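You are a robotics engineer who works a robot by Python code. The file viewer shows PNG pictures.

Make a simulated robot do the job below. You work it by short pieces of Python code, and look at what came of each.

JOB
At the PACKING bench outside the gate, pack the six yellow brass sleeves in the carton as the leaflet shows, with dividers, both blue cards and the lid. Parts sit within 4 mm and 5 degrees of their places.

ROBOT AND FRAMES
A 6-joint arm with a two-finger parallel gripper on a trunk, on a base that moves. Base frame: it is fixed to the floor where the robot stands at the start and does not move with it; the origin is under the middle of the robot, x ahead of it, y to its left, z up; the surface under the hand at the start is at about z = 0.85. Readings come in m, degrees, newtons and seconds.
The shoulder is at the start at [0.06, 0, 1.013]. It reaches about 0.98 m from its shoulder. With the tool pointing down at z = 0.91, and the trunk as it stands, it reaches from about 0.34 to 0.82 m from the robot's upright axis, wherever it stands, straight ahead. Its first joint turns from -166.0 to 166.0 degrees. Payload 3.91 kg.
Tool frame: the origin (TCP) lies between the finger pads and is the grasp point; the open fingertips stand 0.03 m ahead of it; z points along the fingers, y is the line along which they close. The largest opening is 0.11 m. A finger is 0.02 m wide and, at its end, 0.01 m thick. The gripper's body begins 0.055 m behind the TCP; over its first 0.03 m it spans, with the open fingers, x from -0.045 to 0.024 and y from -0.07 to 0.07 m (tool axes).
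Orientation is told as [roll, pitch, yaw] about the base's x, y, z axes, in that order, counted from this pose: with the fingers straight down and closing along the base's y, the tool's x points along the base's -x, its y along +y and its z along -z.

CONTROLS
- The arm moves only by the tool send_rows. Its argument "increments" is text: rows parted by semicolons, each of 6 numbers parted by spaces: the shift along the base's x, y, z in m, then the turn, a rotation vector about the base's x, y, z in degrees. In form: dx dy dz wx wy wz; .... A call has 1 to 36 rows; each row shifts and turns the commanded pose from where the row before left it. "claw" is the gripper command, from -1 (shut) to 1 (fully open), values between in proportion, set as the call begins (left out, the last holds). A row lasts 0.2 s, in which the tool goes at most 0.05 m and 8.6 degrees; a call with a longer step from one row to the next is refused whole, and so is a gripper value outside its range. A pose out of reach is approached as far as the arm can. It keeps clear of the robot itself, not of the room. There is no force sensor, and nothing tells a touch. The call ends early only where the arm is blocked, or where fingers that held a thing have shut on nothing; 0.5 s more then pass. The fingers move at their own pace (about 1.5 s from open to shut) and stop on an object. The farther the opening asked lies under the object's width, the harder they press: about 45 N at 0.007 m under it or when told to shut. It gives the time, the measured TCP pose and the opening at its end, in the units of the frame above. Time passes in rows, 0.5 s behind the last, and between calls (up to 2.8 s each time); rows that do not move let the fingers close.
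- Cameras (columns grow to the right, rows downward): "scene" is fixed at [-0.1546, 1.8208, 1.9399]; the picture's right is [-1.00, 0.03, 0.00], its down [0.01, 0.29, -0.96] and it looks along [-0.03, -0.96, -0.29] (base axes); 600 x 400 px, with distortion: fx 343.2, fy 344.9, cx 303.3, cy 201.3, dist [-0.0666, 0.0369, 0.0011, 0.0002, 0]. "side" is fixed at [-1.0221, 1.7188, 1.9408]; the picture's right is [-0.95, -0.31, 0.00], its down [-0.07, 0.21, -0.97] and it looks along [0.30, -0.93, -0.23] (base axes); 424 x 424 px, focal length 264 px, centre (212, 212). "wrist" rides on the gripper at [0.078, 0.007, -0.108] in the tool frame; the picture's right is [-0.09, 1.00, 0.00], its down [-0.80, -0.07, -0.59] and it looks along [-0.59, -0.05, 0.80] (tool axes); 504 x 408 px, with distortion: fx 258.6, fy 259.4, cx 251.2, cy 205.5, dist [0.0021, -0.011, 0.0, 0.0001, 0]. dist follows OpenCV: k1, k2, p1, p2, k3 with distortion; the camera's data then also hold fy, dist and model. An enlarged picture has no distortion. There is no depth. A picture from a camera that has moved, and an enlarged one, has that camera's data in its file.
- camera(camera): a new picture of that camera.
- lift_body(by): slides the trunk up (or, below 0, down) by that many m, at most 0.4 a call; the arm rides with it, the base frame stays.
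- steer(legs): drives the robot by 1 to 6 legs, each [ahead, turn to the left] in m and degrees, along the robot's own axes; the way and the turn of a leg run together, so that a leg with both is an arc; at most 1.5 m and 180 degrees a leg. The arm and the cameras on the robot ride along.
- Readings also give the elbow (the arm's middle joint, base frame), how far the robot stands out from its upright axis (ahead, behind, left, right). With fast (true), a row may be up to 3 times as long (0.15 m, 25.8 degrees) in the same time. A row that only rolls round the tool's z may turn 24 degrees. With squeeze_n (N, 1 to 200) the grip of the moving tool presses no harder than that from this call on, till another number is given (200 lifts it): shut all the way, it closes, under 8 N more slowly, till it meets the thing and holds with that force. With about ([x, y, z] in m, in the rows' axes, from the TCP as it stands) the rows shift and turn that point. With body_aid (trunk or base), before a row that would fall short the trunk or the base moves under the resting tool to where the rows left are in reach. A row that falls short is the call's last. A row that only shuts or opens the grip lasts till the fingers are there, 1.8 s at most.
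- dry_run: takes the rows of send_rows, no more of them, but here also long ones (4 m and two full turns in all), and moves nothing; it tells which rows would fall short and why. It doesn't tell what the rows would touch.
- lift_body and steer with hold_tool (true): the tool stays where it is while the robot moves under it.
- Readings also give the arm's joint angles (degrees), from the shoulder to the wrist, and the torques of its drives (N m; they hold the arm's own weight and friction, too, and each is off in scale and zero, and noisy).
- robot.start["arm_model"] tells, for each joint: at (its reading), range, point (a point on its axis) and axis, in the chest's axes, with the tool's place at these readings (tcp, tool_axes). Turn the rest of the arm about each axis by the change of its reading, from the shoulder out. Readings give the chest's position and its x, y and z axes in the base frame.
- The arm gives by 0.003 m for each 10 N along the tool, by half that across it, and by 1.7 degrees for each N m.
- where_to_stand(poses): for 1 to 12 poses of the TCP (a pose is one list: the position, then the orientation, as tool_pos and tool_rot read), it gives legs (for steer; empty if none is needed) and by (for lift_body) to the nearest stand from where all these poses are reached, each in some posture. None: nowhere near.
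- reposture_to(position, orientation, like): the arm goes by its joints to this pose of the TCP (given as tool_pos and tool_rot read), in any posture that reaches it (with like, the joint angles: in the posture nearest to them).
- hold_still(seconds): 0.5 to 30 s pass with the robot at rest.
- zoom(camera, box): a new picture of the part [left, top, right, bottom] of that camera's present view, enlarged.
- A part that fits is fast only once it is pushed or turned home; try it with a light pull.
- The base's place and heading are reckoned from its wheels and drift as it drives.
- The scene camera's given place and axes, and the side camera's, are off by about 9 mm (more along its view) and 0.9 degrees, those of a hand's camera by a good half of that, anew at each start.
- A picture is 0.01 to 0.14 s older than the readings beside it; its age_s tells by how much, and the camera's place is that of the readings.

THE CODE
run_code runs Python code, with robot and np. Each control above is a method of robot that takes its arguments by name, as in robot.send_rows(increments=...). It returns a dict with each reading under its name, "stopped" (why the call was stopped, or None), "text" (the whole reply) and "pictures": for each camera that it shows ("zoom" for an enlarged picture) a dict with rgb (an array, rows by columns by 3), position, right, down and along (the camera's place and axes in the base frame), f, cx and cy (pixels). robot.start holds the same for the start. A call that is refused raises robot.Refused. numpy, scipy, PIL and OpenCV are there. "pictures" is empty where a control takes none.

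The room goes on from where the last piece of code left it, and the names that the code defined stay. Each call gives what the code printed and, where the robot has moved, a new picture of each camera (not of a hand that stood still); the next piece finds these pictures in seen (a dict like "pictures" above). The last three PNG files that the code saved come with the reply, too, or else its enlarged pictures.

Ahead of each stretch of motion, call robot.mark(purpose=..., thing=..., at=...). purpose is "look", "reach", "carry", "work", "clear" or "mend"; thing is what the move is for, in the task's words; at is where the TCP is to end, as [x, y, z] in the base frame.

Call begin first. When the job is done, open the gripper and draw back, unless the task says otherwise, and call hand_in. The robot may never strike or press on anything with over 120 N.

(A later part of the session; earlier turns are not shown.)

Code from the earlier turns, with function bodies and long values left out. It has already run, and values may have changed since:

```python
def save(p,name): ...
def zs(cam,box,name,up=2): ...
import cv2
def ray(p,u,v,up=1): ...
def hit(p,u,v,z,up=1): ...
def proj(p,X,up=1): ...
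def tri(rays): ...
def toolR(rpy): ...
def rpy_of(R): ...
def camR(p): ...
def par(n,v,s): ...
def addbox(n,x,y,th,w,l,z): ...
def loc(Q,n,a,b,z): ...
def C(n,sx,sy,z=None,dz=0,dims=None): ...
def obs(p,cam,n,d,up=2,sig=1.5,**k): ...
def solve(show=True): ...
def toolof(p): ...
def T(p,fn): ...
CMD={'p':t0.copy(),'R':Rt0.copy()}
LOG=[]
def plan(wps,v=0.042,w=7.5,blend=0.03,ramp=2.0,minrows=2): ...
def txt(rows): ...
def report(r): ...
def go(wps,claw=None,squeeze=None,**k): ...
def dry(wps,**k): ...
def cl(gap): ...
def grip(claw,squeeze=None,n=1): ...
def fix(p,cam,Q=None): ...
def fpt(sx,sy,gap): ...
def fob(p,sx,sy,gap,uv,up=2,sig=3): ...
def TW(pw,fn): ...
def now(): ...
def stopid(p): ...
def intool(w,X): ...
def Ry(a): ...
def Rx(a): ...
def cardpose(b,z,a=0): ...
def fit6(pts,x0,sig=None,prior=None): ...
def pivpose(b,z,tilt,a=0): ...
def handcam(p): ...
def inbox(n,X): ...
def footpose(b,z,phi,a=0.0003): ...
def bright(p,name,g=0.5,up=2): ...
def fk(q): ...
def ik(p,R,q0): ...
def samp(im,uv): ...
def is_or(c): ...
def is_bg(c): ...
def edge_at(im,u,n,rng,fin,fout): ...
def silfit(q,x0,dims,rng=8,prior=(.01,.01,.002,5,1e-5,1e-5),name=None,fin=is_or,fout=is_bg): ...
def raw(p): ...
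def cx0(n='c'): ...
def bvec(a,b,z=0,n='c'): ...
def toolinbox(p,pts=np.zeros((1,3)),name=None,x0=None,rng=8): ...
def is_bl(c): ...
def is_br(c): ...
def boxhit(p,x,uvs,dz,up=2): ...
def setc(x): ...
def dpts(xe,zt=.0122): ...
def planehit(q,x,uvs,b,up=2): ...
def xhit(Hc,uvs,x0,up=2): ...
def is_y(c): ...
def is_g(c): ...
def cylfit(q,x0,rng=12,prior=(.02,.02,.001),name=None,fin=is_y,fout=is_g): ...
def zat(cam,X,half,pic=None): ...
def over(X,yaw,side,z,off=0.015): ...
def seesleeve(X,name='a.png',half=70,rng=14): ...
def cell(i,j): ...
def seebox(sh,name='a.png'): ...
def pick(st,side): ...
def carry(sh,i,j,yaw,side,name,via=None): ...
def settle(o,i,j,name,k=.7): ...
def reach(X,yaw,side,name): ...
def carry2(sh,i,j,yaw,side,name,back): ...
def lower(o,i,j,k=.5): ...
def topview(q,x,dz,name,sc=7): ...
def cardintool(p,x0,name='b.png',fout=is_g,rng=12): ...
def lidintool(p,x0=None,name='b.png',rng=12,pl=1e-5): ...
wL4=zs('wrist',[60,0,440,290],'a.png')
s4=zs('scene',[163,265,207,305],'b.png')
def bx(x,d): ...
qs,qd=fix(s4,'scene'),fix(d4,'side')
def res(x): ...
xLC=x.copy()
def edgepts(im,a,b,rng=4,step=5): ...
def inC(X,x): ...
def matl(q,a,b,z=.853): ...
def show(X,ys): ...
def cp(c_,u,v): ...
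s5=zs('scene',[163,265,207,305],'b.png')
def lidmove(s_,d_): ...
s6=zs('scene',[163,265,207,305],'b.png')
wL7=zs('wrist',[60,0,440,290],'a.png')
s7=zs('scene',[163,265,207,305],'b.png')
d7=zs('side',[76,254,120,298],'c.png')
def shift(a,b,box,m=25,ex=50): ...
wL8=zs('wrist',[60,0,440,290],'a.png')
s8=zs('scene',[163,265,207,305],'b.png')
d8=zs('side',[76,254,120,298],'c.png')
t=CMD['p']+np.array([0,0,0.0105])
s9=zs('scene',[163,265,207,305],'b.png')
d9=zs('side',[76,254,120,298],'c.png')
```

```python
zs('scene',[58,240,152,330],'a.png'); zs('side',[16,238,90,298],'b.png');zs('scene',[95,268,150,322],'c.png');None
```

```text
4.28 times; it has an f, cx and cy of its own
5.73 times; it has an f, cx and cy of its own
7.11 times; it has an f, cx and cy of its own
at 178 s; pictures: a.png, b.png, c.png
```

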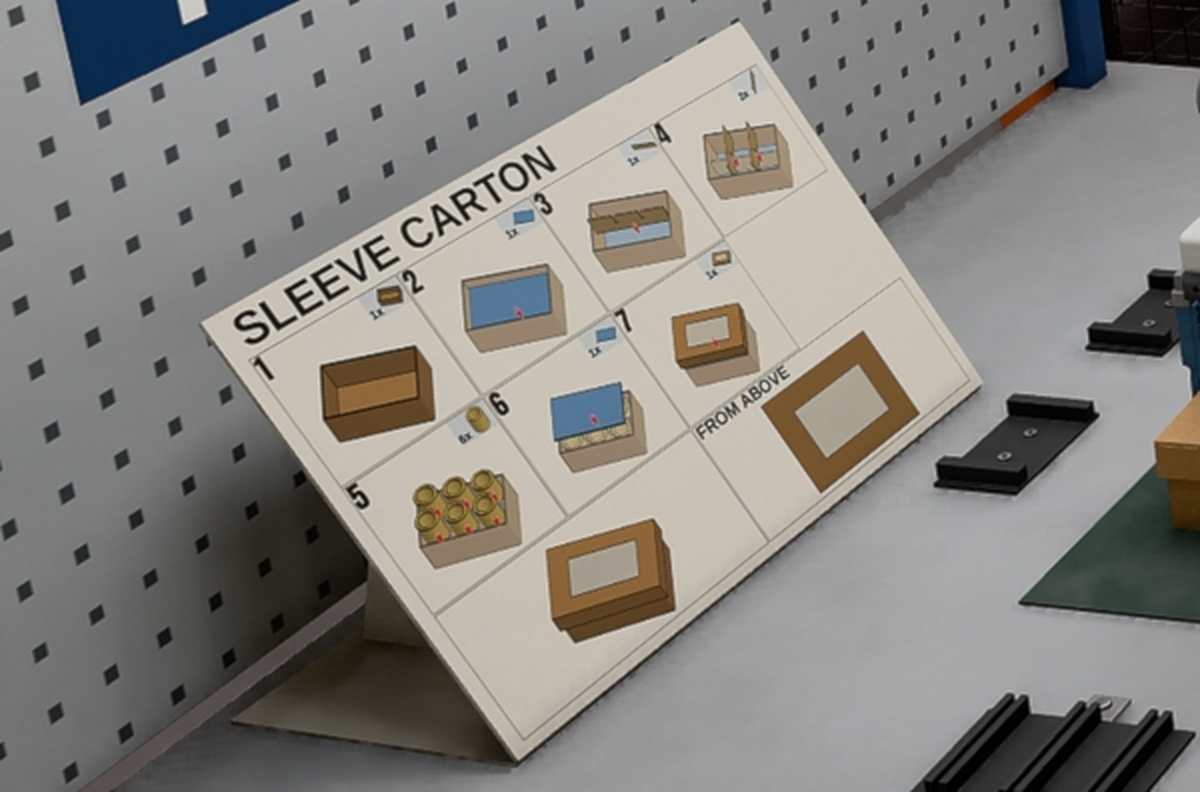

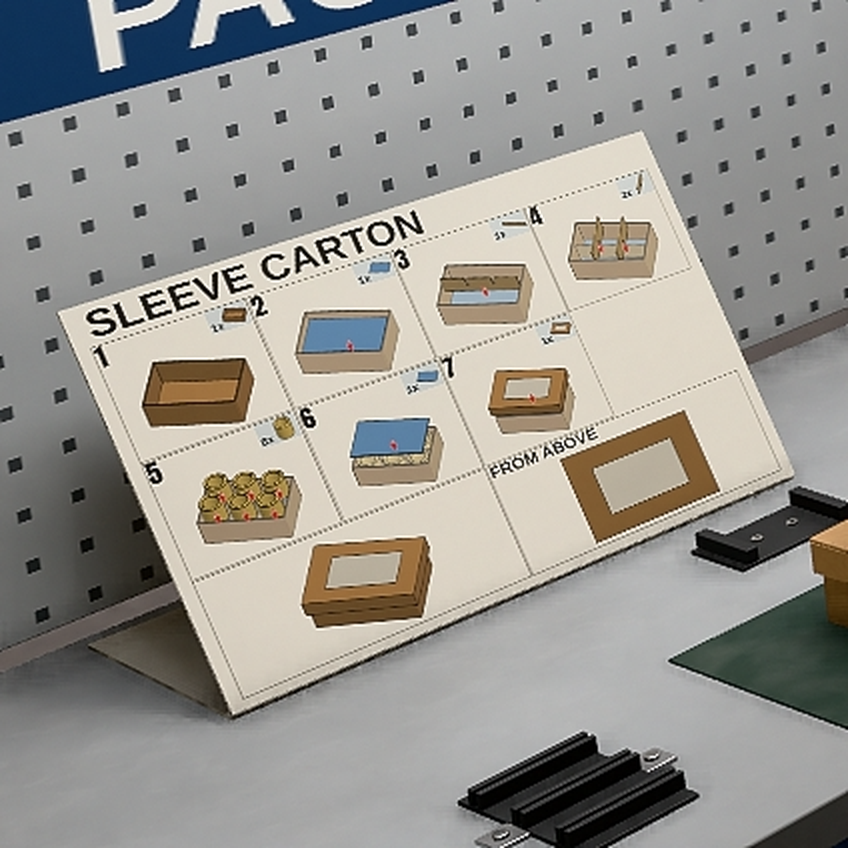

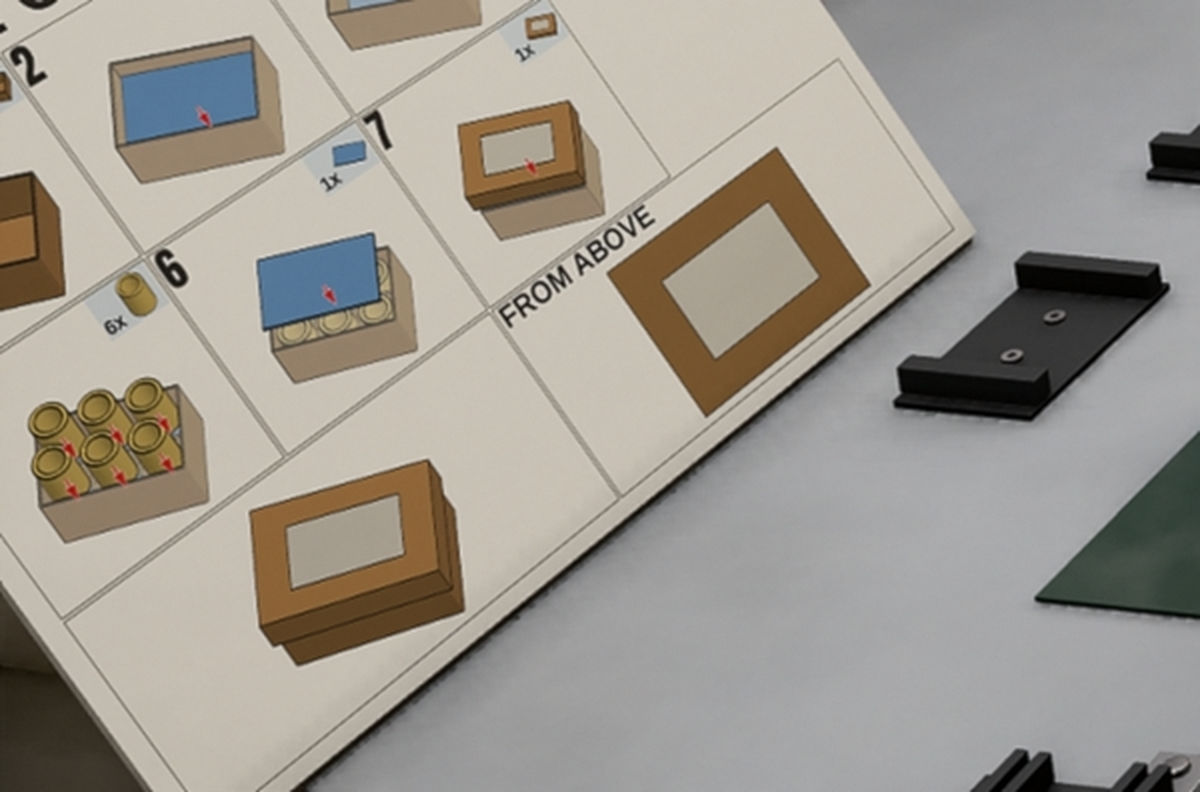

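```python
def ecc(a,b,box):
    l,t,r,bo=box
    A=cv2.GaussianBlur(a['rgb'][...,0].astype(np.float32),(0,0),1);B=cv2.GaussianBlur(b['rgb'][...,0].astype(np.float32),(0,0),1)
    W=np.array([[1,0,l],[0,1,t]],np.float32)
    c,W=cv2.findTransformECC(A[t:bo,l:r],B,W,cv2.MOTION_TRANSLATION,(3,200,1e-7),None,1)
    return np.round(W[:,2]-[l,t],2),round(c,4)
for nm,s_ in(('s5',s5),('s6',s6),('s7',s7),('s8',s8),('s9',s9)):
    print(nm,'carton near corner',ecc(s4,s_,(280,345,345,380)),'left corner',ecc(s4,s_,(132,335,175,368)),'mat corner',ecc(s4,s_,(480,210,525,250)))
print('lid s7->s8',ecc(s7,s8,(115,255,150,315)),ecc(s7,s8,(400,125,440,185)),ecc(s7,s8,(190,215,300,255)))
print('px/mm z',(proj(qs,xLC[:3])-proj(qs,xLC[:3]+[0,0,.001])))
for c_,r_ in LOG[-7:]: print(np.round(c_['p'],4),r_['tool_pos'],r_['tool_rot'],r_['joint torques'])
```

```text
s5 carton near corner (array([ 0.01, -0.05]), 0.9996) left corner (array([0.03, 0.21]), 0.9981) mat corner (array([-0.01, -0.01]), 0.9999)
s6 carton near corner (array([0.03, 0.03]), 0.9994) left corner (array([0.  , 0.18]), 0.9989) mat corner (array([ 0.01, -0.02]), 0.9999)
s7 carton near corner (array([0.27, 0.11]), 0.9978) left corner (array([-0.09,  0.18]), 0.9962) mat corner (array([0.04, 0.03]), 0.9998)
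s8 carton near corner (array([0.21, 0.24]), 0.9978) left corner (array([-0.13,  0.26]), 0.9957) mat corner (array([0.03, 0.02]), 0.9998)
s9 carton near corner (array([0.23, 0.2 ]), 0.9984) left corner (array([-0.03,  0.19]), 0.9976) mat corner (array([0.02, 0.02]), 0.9998)
lid s7->s8 (array([-0.4 ,  1.27]), 0.996) (array([0.07, 1.61]), 0.9996) (array([0.18, 1.62]), 0.9971)
px/mm z [[0.1682 1.5371]]
[ 0.392 -0.29   0.985] [0.3899, -0.2903, 0.984] [-0.2, 0.0, 81.8] [-0.25, -9.89, -0.41, -8.31, -0.01, 0.04, -0.05]
[0.5032 0.072  0.966 ] [0.5011, 0.0715, 0.9644] [-0.2, 0.0, 82.4] [0.5, -8.63, -0.41, -8.11, 0.05, 0.02, -0.15]
[0.5036 0.0731 0.957 ] [0.5029, 0.0731, 0.9553] [-0.2, 0.0, 82.4] [0.34, -9.49, -0.34, -7.48, -0.02, -0.08, -0.12]
[0.5029 0.0733 0.95  ] [0.5014, 0.0737, 0.9493] [-0.2, 0.0, 82.4] [0.48, -9.34, -0.25, -7.36, 0.07, -0.1, -0.13]
[0.5029 0.0733 0.928 ] [0.5021, 0.0732, 0.9286] [0.1, 0.0, 82.4] [-0.37, -9.55, -0.4, -6.45, -0.07, -0.57, -0.06]
[0.5029 0.0733 0.922 ] [0.5018, 0.0747, 0.9277] [0.1, 0.0, 82.4] [-0.53, -3.22, -0.36, -2.5, 0.02, -0.54, -0.07]
[0.5029 0.0733 0.9325] [0.5018, 0.0743, 0.9333] [-0.2, 0.1, 82.4] [0.27, -9.7, -0.3, -7.51, -0.04, 0.03, -0.05]
at 178 s; pictures: none, as the robot has not moved
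```

```python
t=CMD['p']+np.array([0,0,0.025])+bvec(0.0003,-0.0001,0)
robot.mark(purpose='work',thing='lid',at=[float(t[0]),float(t[1]),float(t[2])])
r=go([(t,[0.05,-0.1,82.38])],v=0.007,ramp=1.5)
s10=zs('scene',[163,265,207,305],'b.png'); d10=zs('side',[76,254,120,298],'c.png')
lidmove(s10,d10)
wL10=zs('wrist',[60,0,440,290],'a.png');print(shift(wL4,wL10,(140,115,320,300),m=10))
```

```text
t 179.5 stopped None pos [0.5028 0.0741 0.9557] err mm [-0.4  0.9 -1.8] rot [0.1, 0.0, 82.5] cmd [ 0.05 -0.1  82.38] gap 0.1087
  q [-12.9, 2.5, 0.0, 135.3, 0.1, 42.4, -69.5] tq [0.29, -8.79, -0.37, -7.89, 0.0, 0.01, -0.14] chest [0.1206, -0.001, 1.012] [0.1229, 0.0008, 0.1]
9.70 times; it has an f, cx and cy of its own
9.64 times; it has an f, cx and cy of its own
lid moved since hover (carton axes) [ 0.47  1.89 -8.21] [ 0.01  0.08  0.01 -0.12] 0.958537220954895 0.9562547206878662
1.31 times; it has an f, cx and cy of its own
(array([0., 0.]), 0.9989358186721802)
at 180 s; pictures: scene, wrist, side, b.png, c.png, a.png
```

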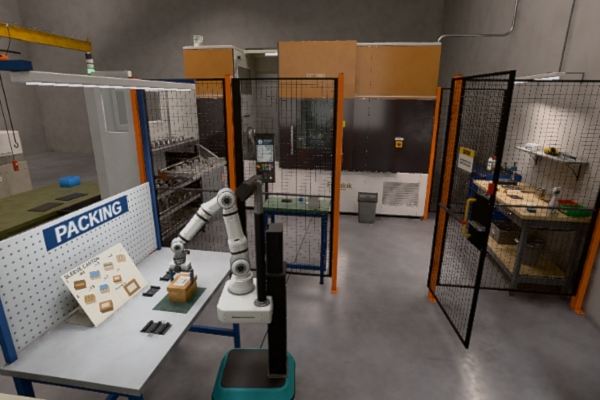

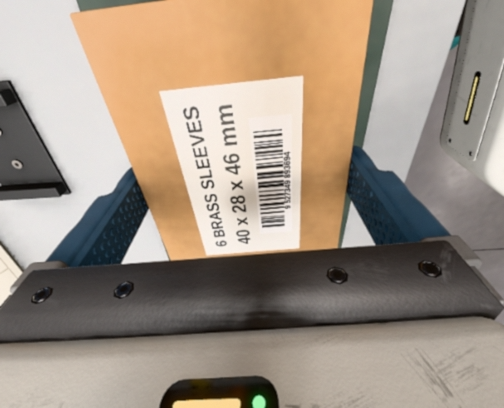

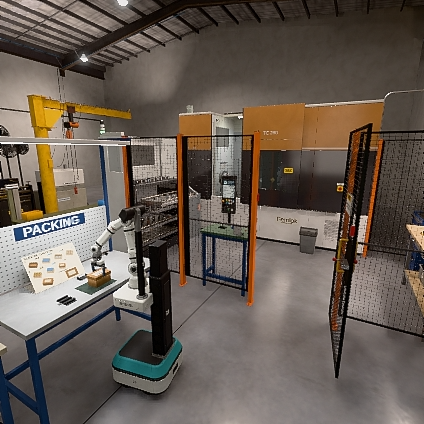

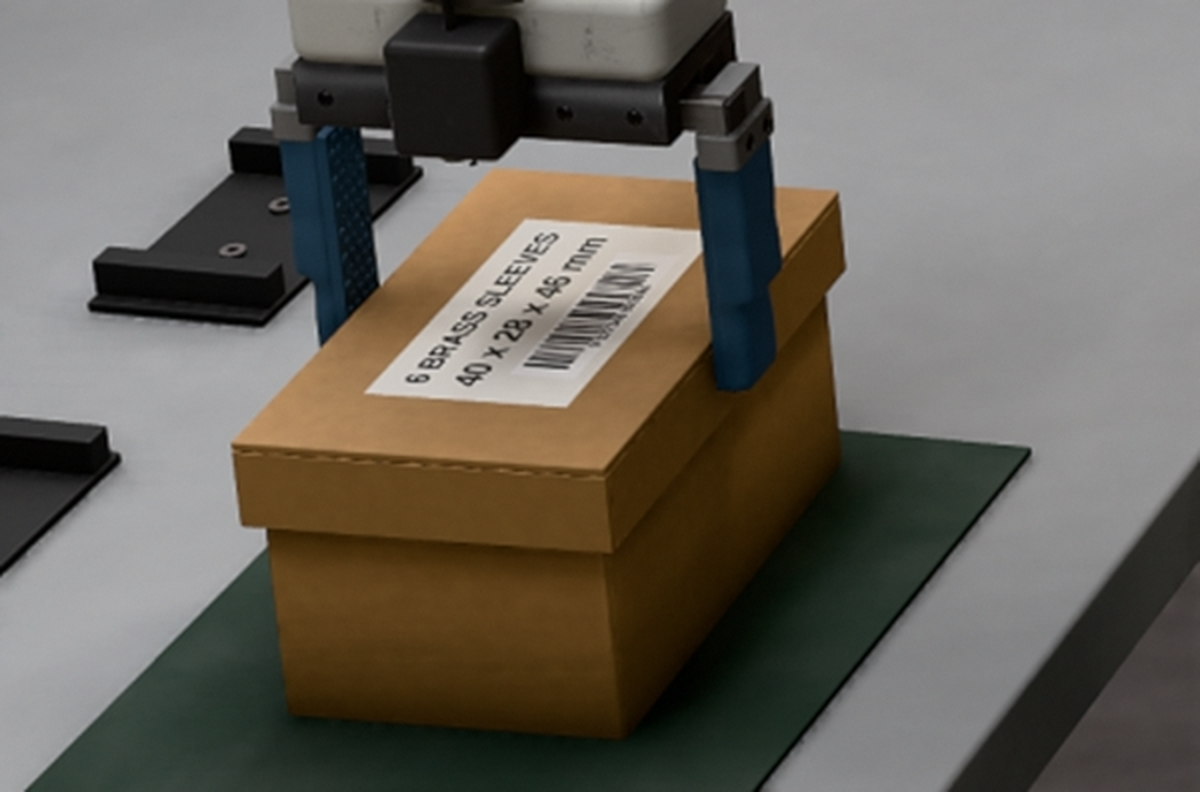

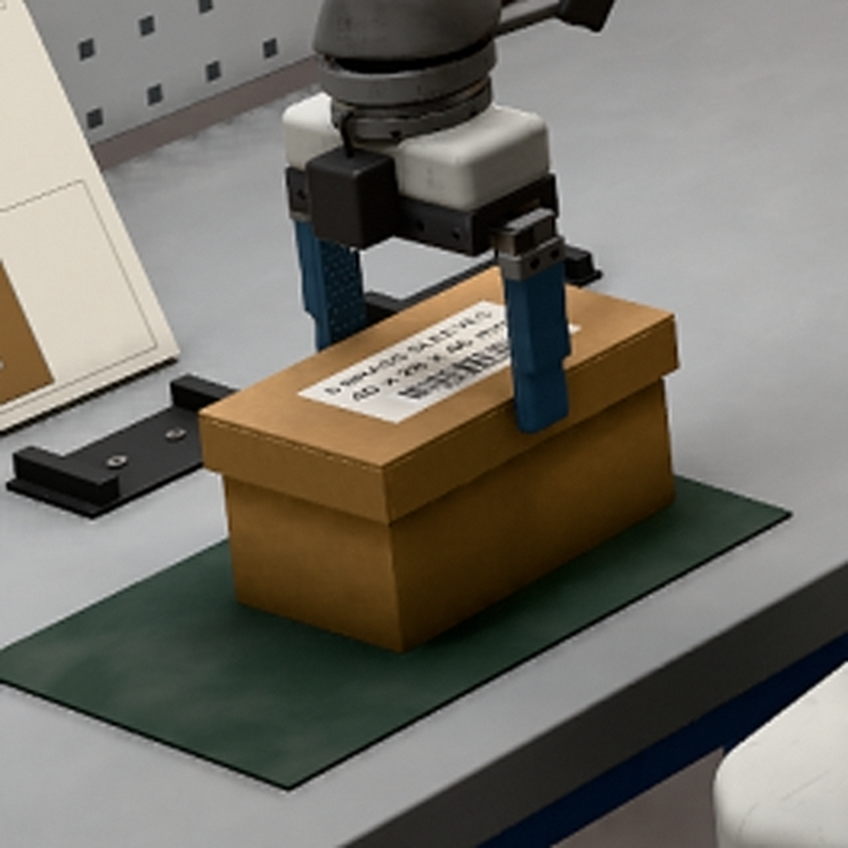

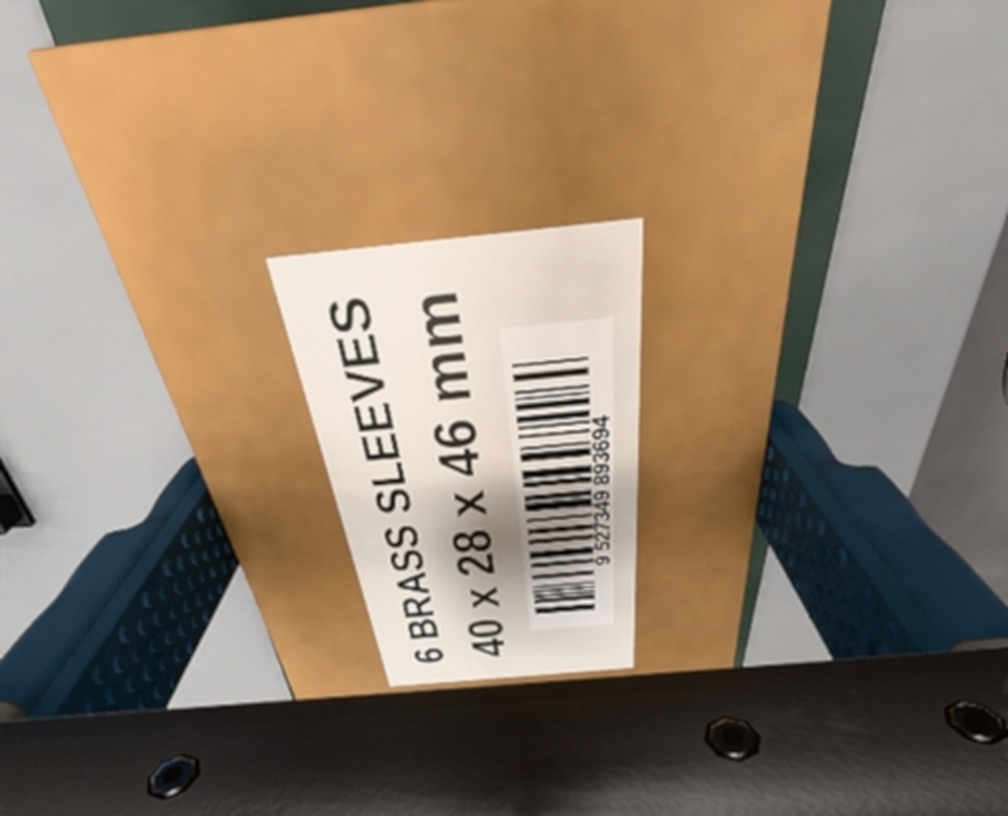

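```python
t=CMD['p']+bvec(-0.0004,0,0); t[2]=0.948
robot.mark(purpose='work',thing='lid',at=[float(t[0]),float(t[1]),0.9275])
r=go([(t,None)],v=0.003,ramp=1)
s11=robot.zoom(camera='scene',box=[163,265,207,305])['pictures']['zoom']; d11=robot.zoom(camera='side',box=[76,254,120,298])['pictures']['zoom']
m=lidmove(s11,d11)
if m[2]<-15.5 and r['joint torques'][1]<-8.3:
    t=t.copy();t[2]=0.9185
    r=go([(t,None)],v=0.004,ramp=3)
    s12=zs('scene',[163,265,207,305],'b.png'); d12=zs('side',[76,254,120,298],'c.png')
    lidmove(s12,d12)
    print('vs s8',ecc(s8,s12,(115,255,150,315)),ecc(s8,s12,(400,125,440,185)),ecc(s8,s12,(190,215,300,255)))
    wL12=zs('wrist',[60,0,440,290],'a.png');print(shift(wL4,wL12,(140,115,320,300),m=10))
```

```text
t 181.0 stopped None pos [0.5017 0.0734 0.947 ] err mm [-1.1  0.2 -1. ] rot [0.2, 0.0, 82.5] cmd [ 0.05 -0.1  82.38] gap 0.1087
  q [-12.8, 3.6, 0.0, 136.0, 0.1, 40.7, -69.7] tq [0.32, -8.94, -0.34, -7.51, 0.08, -0.09, -0.14] chest [0.1206, -0.001, 1.012] [0.1228, 0.0008, 0.1]
lid moved since hover (carton axes) [  0.89   1.45 -17.7 ] [ 0.    0.07  0.01 -0.1 ] 0.9500007629394531 0.9599992036819458
t 183.2 stopped None pos [0.5022 0.0728 0.9277] err mm [-0.6 -0.4  9.2] rot [0.1, 0.0, 82.5] cmd [ 0.05 -0.1  82.38] gap 0.1087
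  q [-12.8, 6.3, 0.0, 137.1, 0.1, 36.8, -69.6] tq [-0.2, -0.35, -0.37, 0.35, 0.08, -0.31, -0.11] chest [0.1195, -0.0012, 1.0125] [0.1229, 0.0008, 0.1]
9.70 times; it has an f, cx and cy of its own
9.64 times; it has an f, cx and cy of its own
lid moved since hover (carton axes) [  0.72   1.53 -37.33] [ 0.01  0.09  0.01 -0.13] 0.9262146949768066 0.9512498378753662
vs s8 (array([-0.25,  0.13]), 0.9997) (array([-0.45,  0.  ]), 0.9991) (array([-0.41,  0.05]), 0.9989)
1.31 times; it has an f, cx and cy of its own
(array([0., 0.]), 0.9943777322769165)
at 183 s; pictures: scene, wrist, side, b.png, c.png, a.png
```

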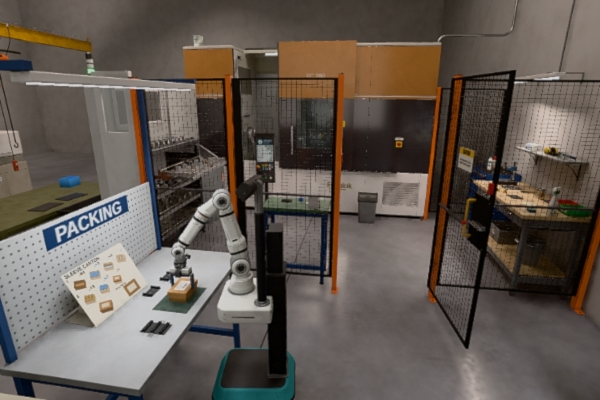

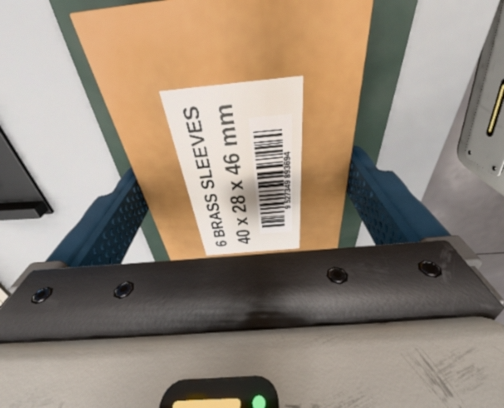

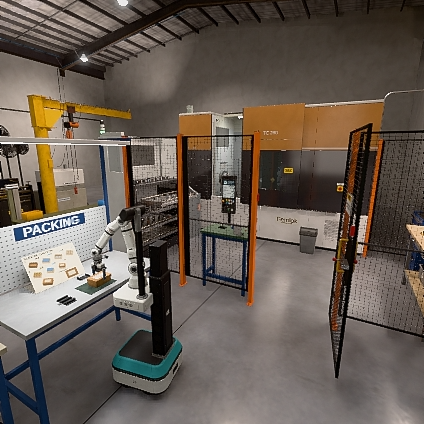

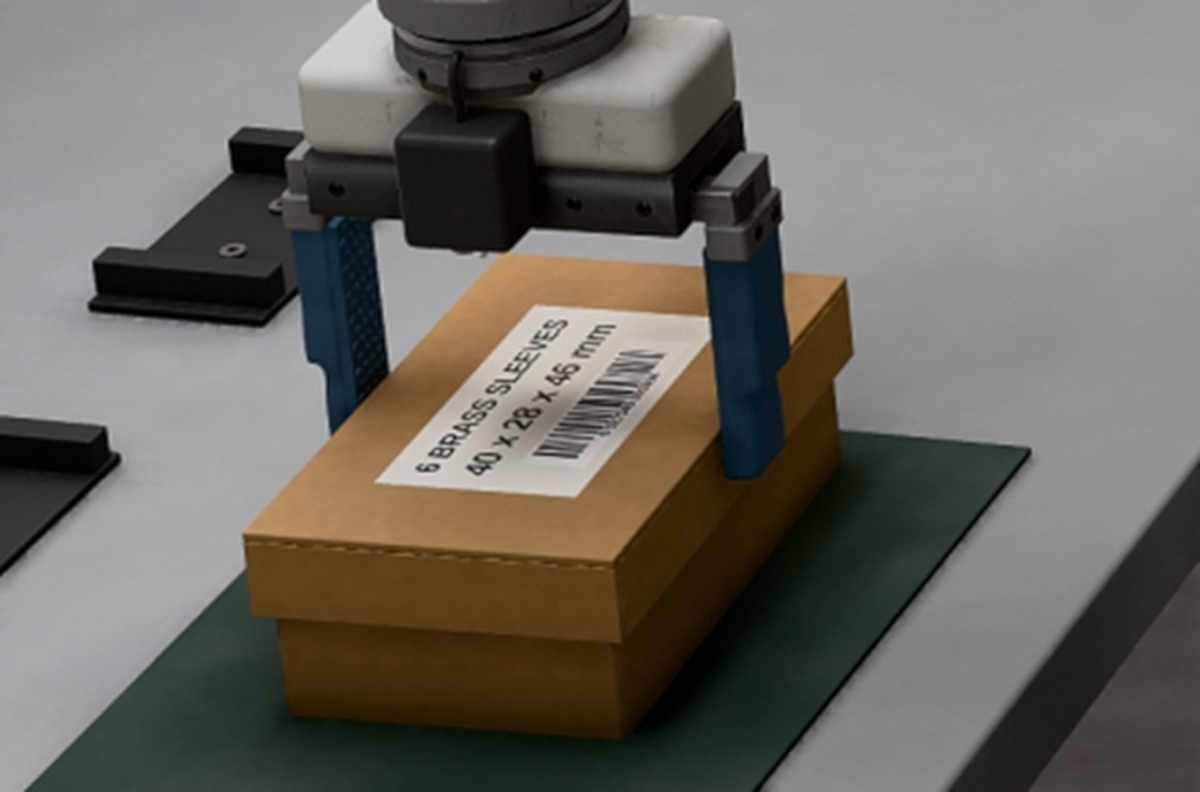

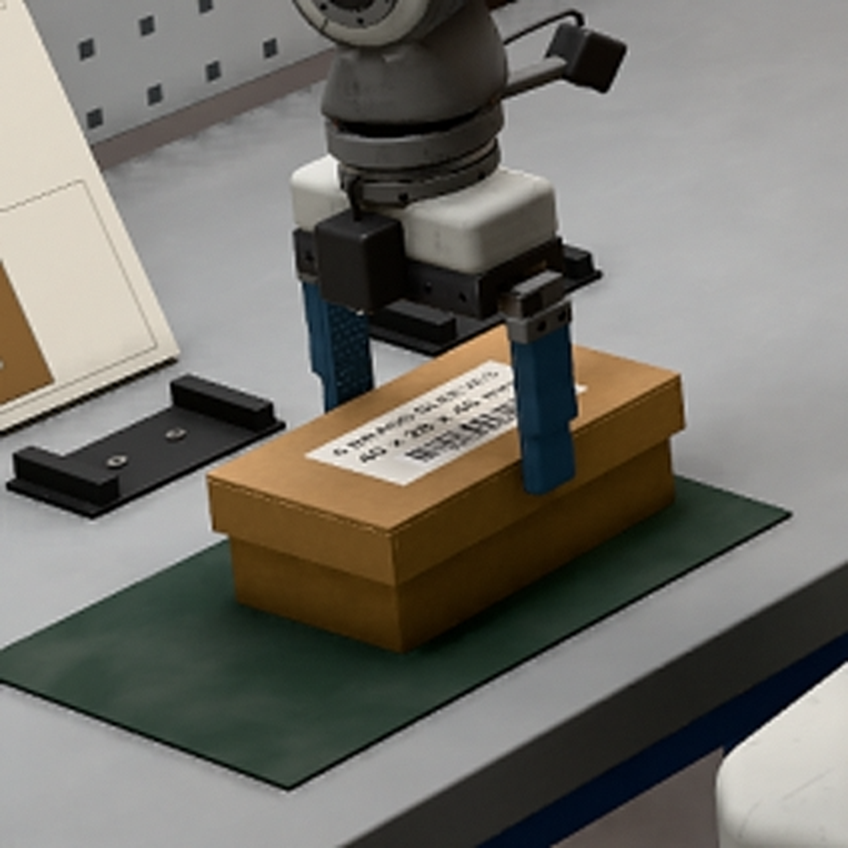

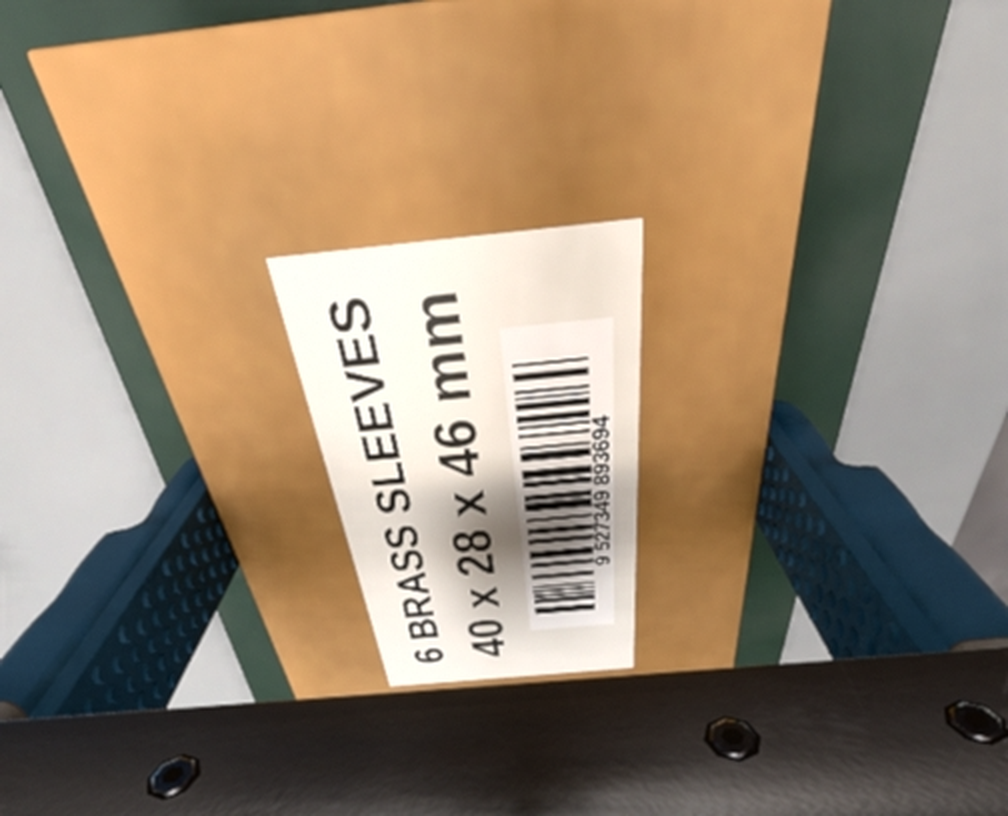

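```python
t=CMD['p'].copy();t[2]=0.9272
r=go([(t,None)],v=0.002,ramp=2)
s13=zs('scene',[163,265,207,305],'b.png'); d13=robot.zoom(camera='side',box=[76,254,120,298])['pictures']['zoom']
lidmove(s13,d13)
print('vs s12',ecc(s12,s13,(115,255,150,315)),ecc(s12,s13,(400,125,440,185)),ecc(s12,s13,(190,215,300,255)))
```

```text
t 184.7 stopped None pos [0.5038 0.0745 0.9287] err mm [1.  1.3 1.5] rot [0.1, 0.0, 82.5] cmd [ 0.05 -0.1  82.38] gap 0.1085
  q [-12.8, 6.0, 0.0, 137.1, 0.1, 37.2, -69.6] tq [0.43, -8.34, -0.34, -6.02, -0.06, -0.2, -0.14] chest [0.1195, -0.001, 1.0125] [0.1228, 0.0008, 0.1]
9.70 times; it has an f, cx and cy of its own
lid moved since hover (carton axes) [  0.97   1.48 -36.56] [ 0.01  0.1   0.01 -0.15] 0.9276710748672485 0.9365411400794983
vs s12 (array([ 0.04, -0.85]), 0.996) (array([-0.38, -1.29]), 0.999) (array([-0.42, -1.21]), 0.9954)
at 185 s; pictures: scene, wrist, side, b.png
```

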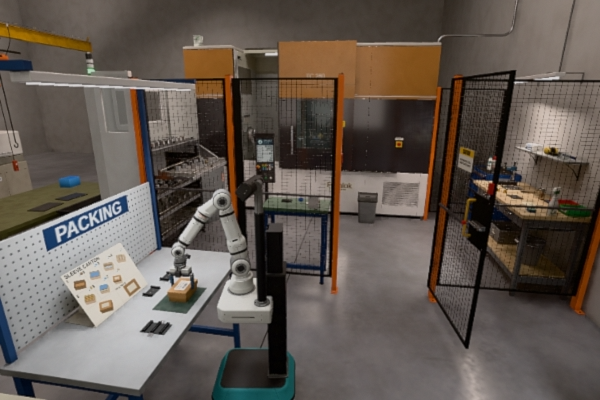

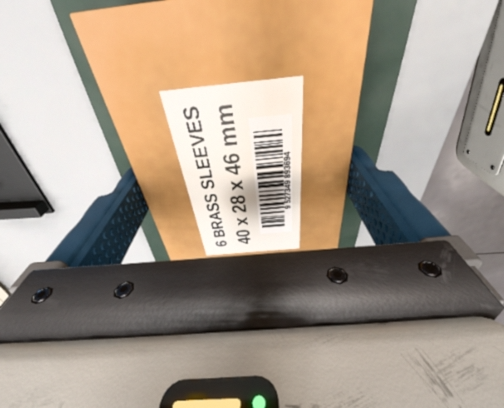

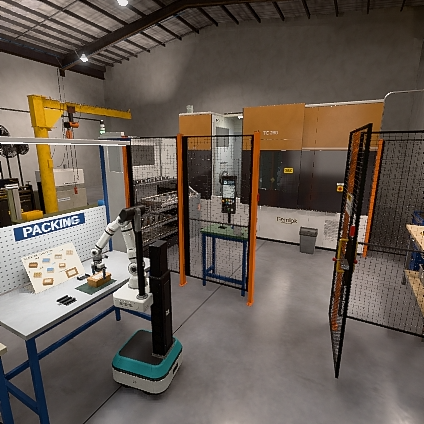

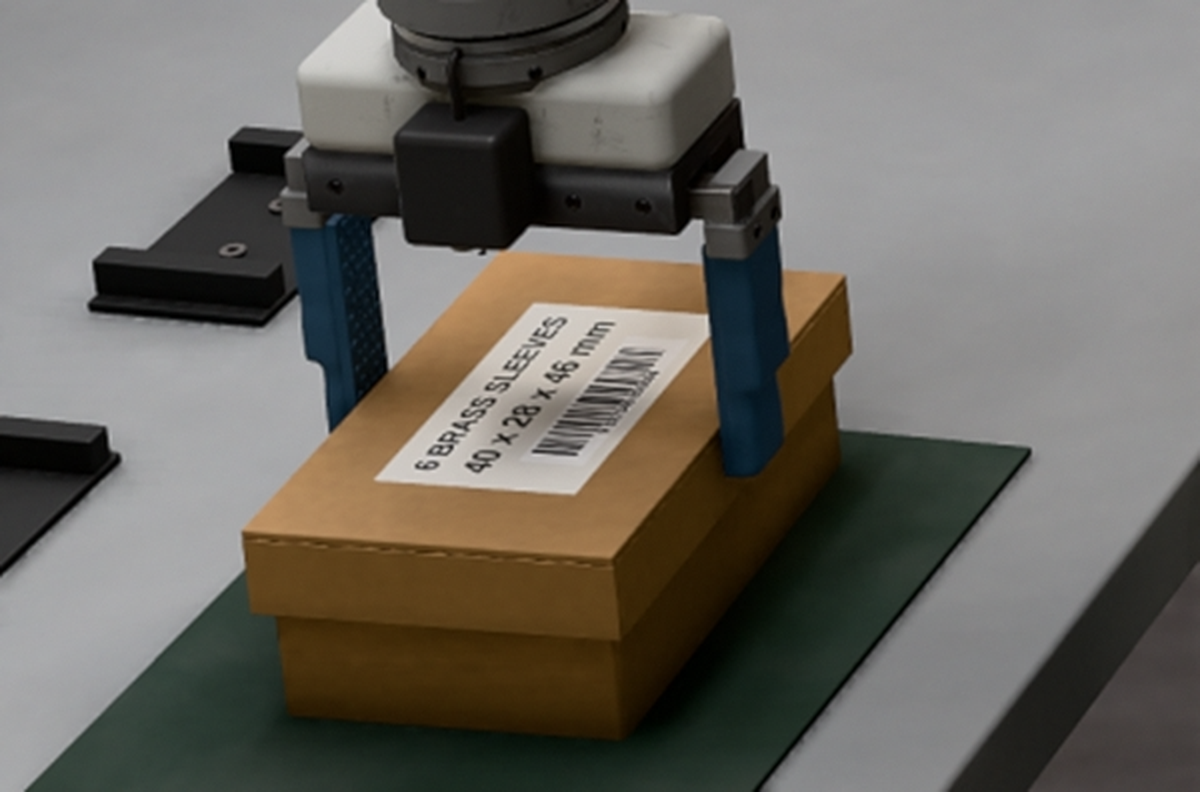

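```python
robot.mark(purpose='clear',thing='lid',at=[0.49,0.073,1.08])
r=grip(1,squeeze=200,n=1)
wL14=zs('wrist',[60,0,440,290],'a.png')
c,y=lidintool(wL14,x0=[.503,.073,.915,-7.55],name=None)
s14=zs('scene',[163,265,207,305],'b.png'); d14=robot.zoom(camera='side',box=[76,254,120,298])['pictures']['zoom']
lidmove(s14,d14)
```

```text
t 185.4 stopped None pos [0.5033 0.0738 0.9281] err mm [0.5 0.6 0.9] rot [0.1, 0.0, 82.5] cmd [ 0.05 -0.1  82.38] gap 0.1099
  q [-12.8, 6.2, 0.0, 137.2, 0.1, 36.8, -69.6] tq [-0.05, -10.16, -0.24, -6.77, -0.01, -0.13, -0.11] chest [0.1197, -0.0009, 1.0125] [0.1229, 0.0008, 0.1]
1.31 times; it has an f, cx and cy of its own
sil [ 0.503   0.0726  0.9155 -7.6063  0.      0.    ] n 179 med 0.06 [(0, 3), (1, 0), (2, 1)]
lid in tool [ 0.82 -0.06 11.6 ] yaw [ 0.21  0.   90.05]
9.70 times; it has an f, cx and cy of its own
lid moved since hover (carton axes) [  0.81   1.78 -35.65] [ 0.01  0.12  0.02 -0.18] 0.9322713017463684 0.940624475479126
at 185 s; pictures: scene, wrist, side, a.png, b.png
```

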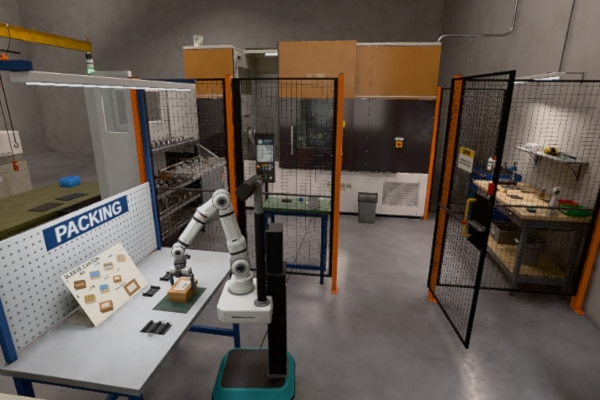

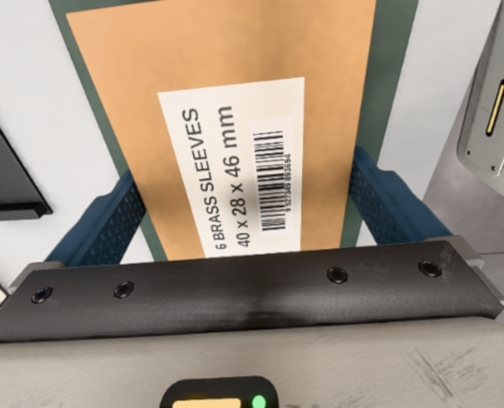

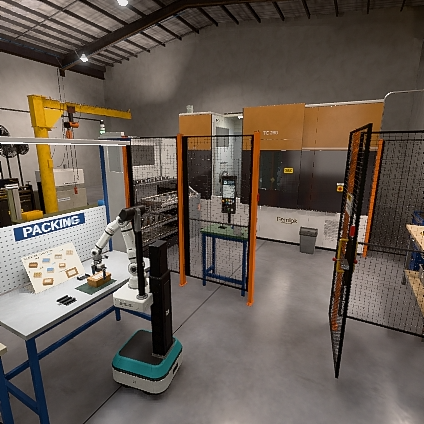

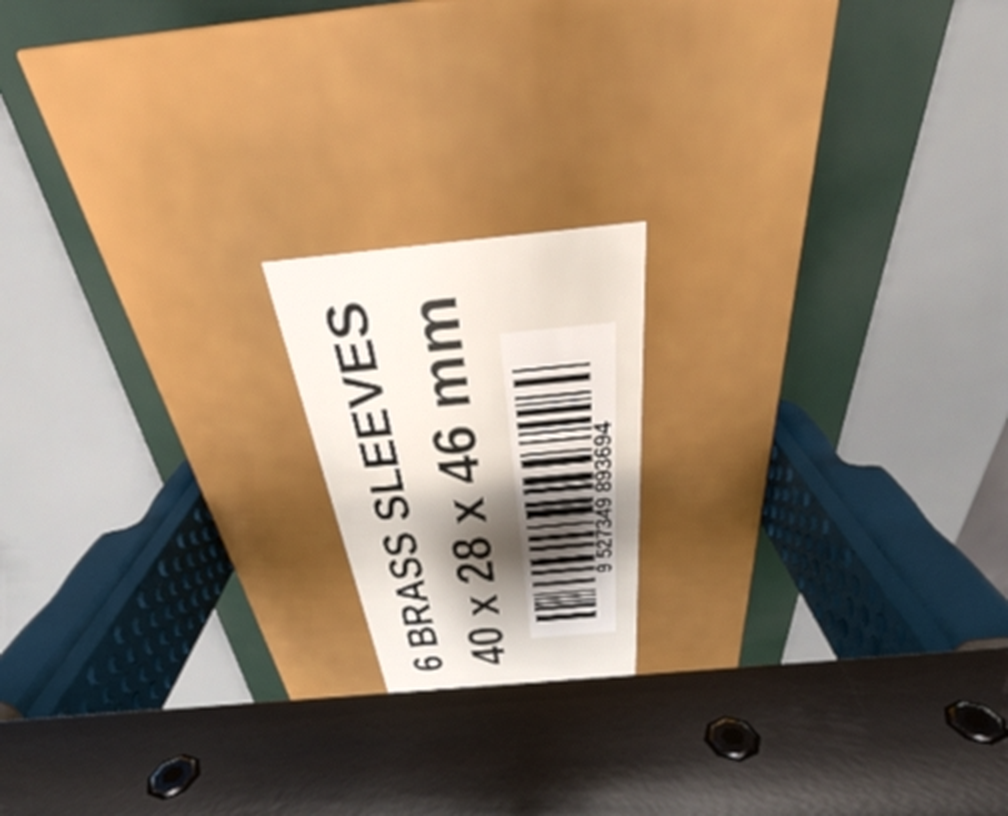

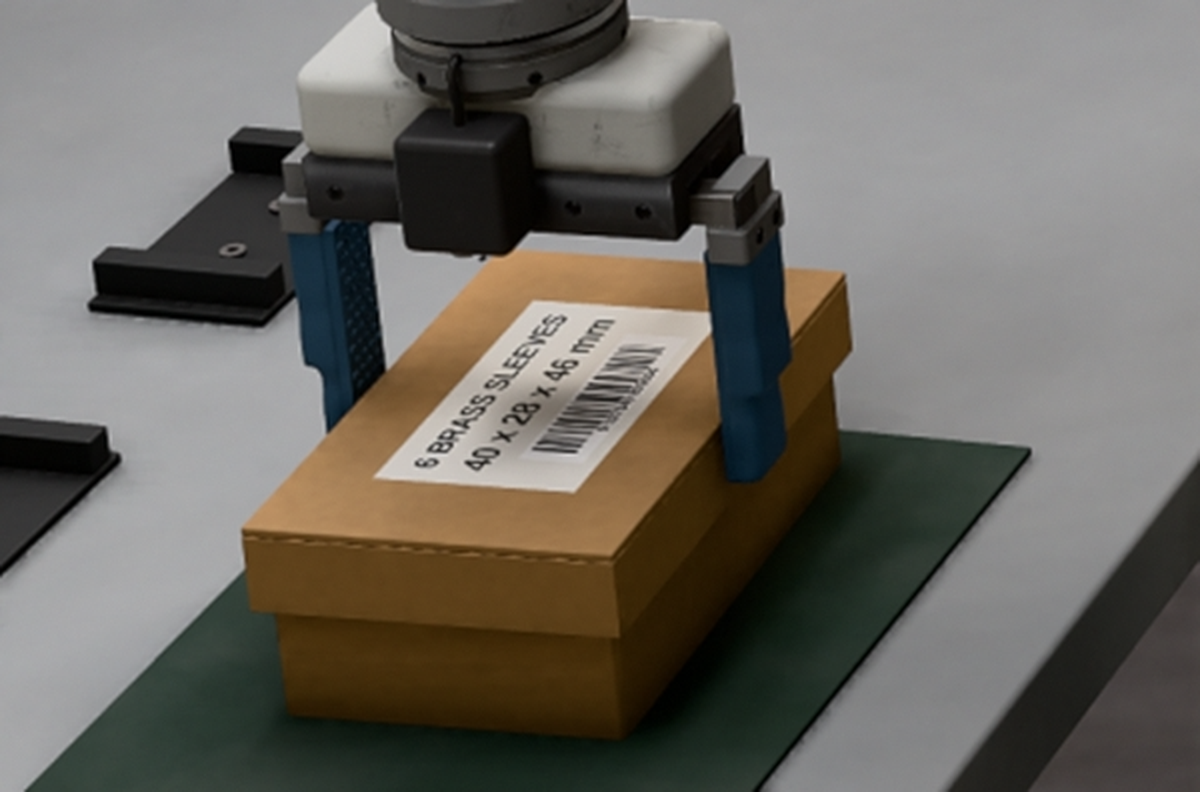

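```python
dz=[.002,.003,.004,.004,.004,.005,.008,.015,.025,.03,.03,.02,.008]
rows=np.zeros((len(dz),6));rows[:,2]=dz;rows[0,0]=0.0002;rows[1,0]=0.0001
robot.mark(purpose='clear',thing='lid',at=[float(v) for v in CMD['p']+rows[:,:3].sum(0)])
r=robot.send_rows(increments=txt(rows),claw=1);CMD['p']=CMD['p']+rows[:,:3].sum(0);report(r)
s15=zs('scene',[163,265,207,305],'b.png'); d15=zs('side',[76,254,120,298],'c.png')
lidmove(s15,d15)
zs('scene',[40,230,250,370],'a.png');None
```

```text
t 188.4 stopped None pos [0.5029 0.0743 1.0851] err mm [-0.2  1.1 -0.1] rot [0.1, 0.0, 82.5] cmd [ 0.05 -0.1  82.38] gap 0.1099
  q [-12.9, -8.1, 0.0, 123.4, 0.1, 64.8, -69.5] tq [-0.14, -6.19, -0.32, -9.27, 0.0, -0.01, -0.09] chest [0.1197, -0.0009, 1.0126] [0.1229, 0.0008, 0.1]
9.70 times; it has an f, cx and cy of its own
9.64 times; it has an f, cx and cy of its own
lid moved since hover (carton axes) [  1.2    1.44 -35.6 ] [ 0.    0.07  0.01 -0.11] 0.8154069781303406 0.6769338250160217
2.75 times; it has an f, cx and cy of its own
at 188 s; pictures: scene, wrist, side, b.png, c.png, a.png
```

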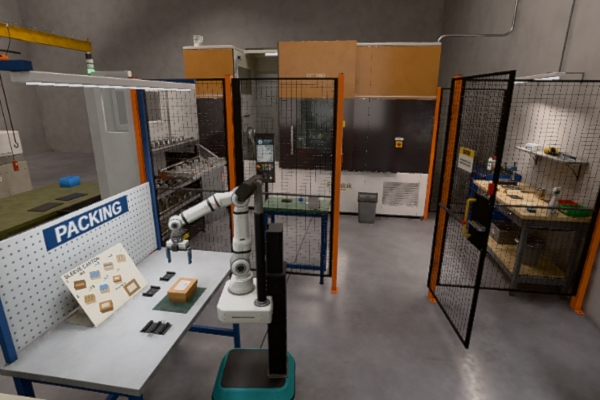

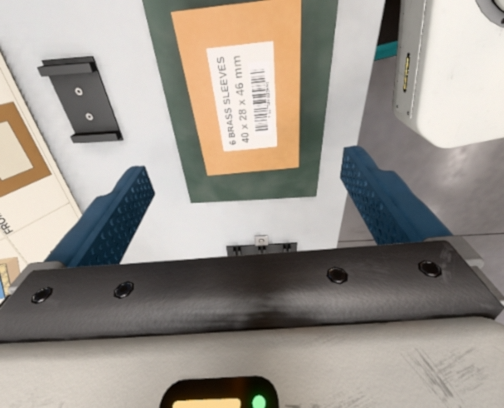

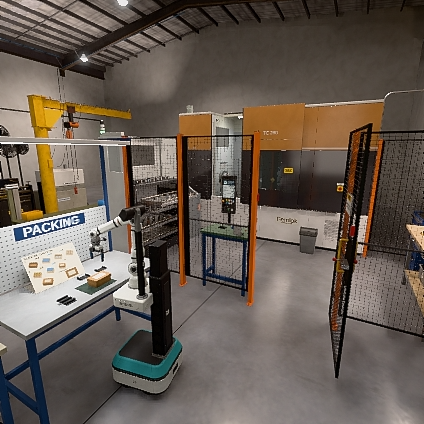

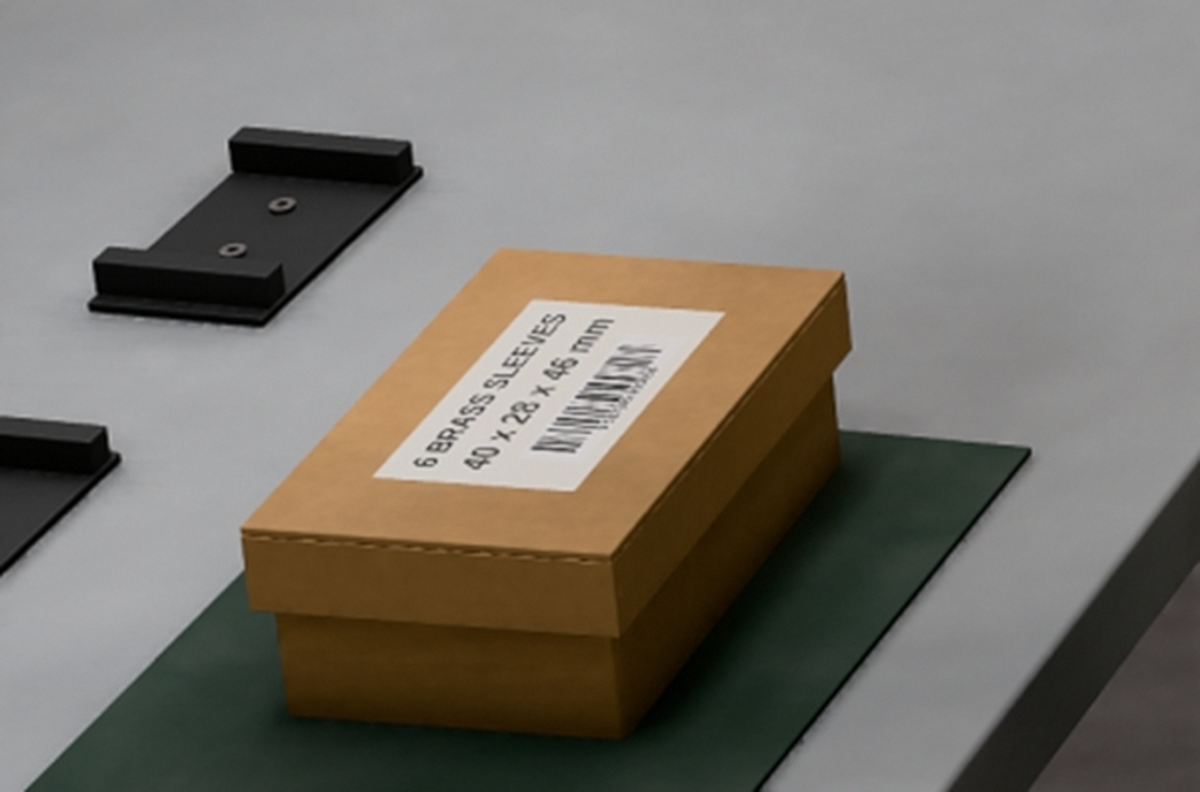

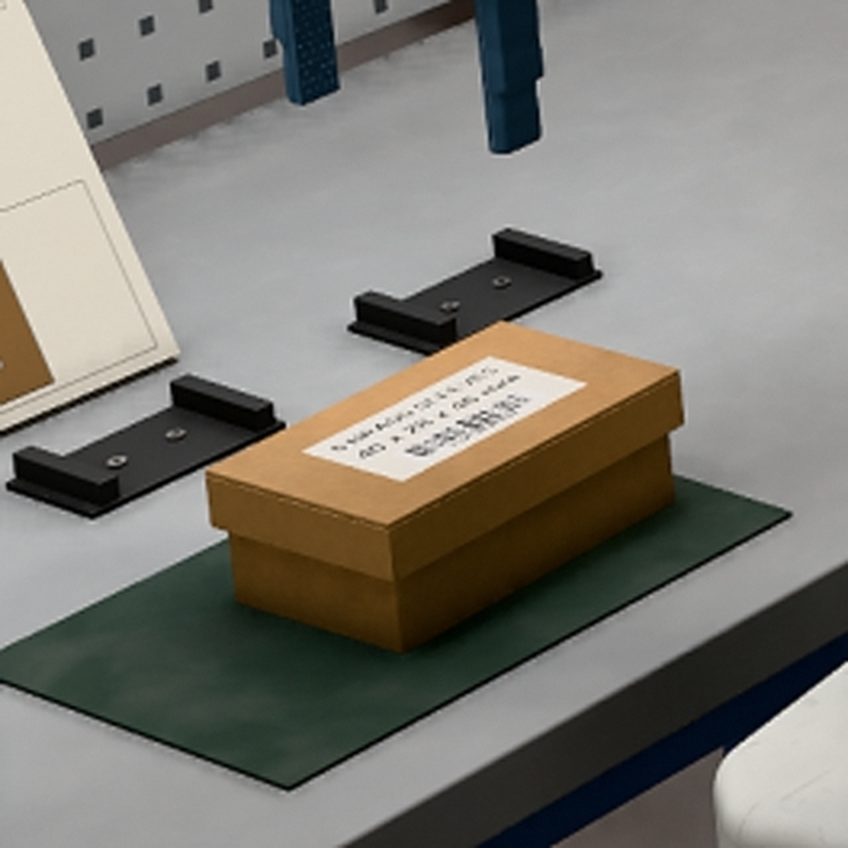

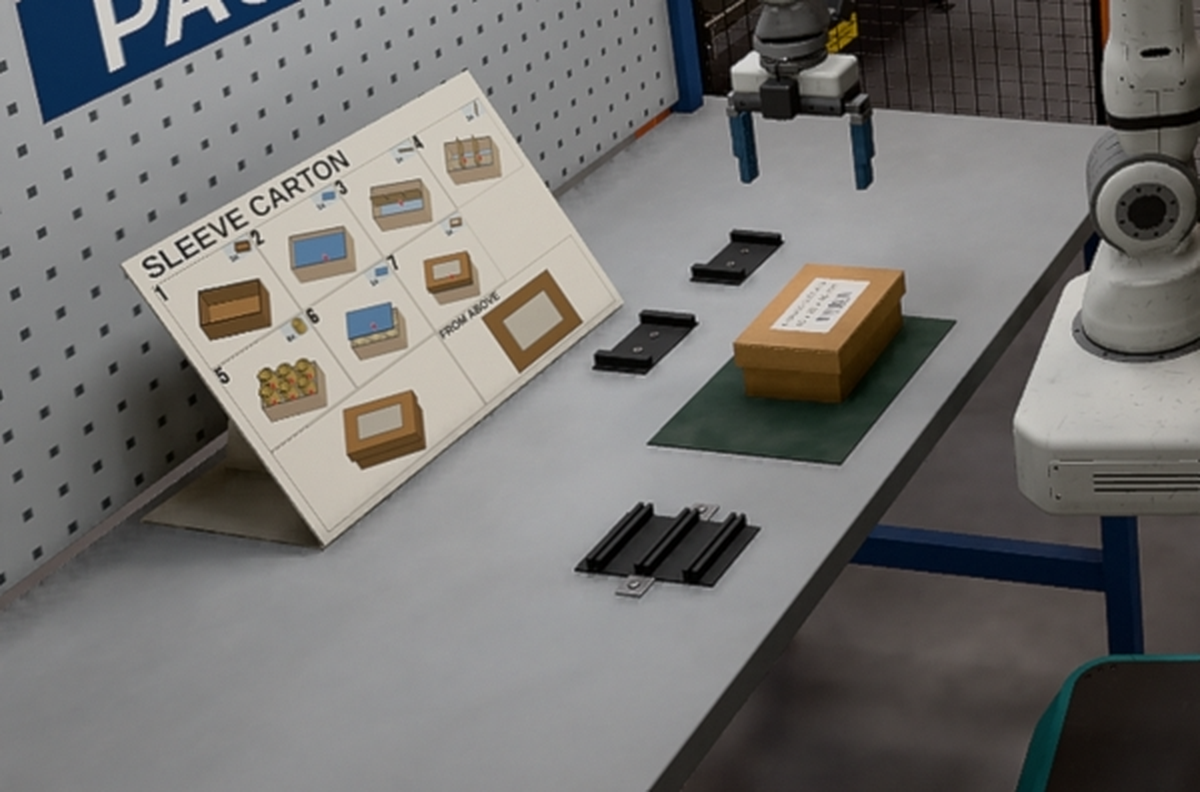

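Request:
hand_in()

```text
Handed in.
```

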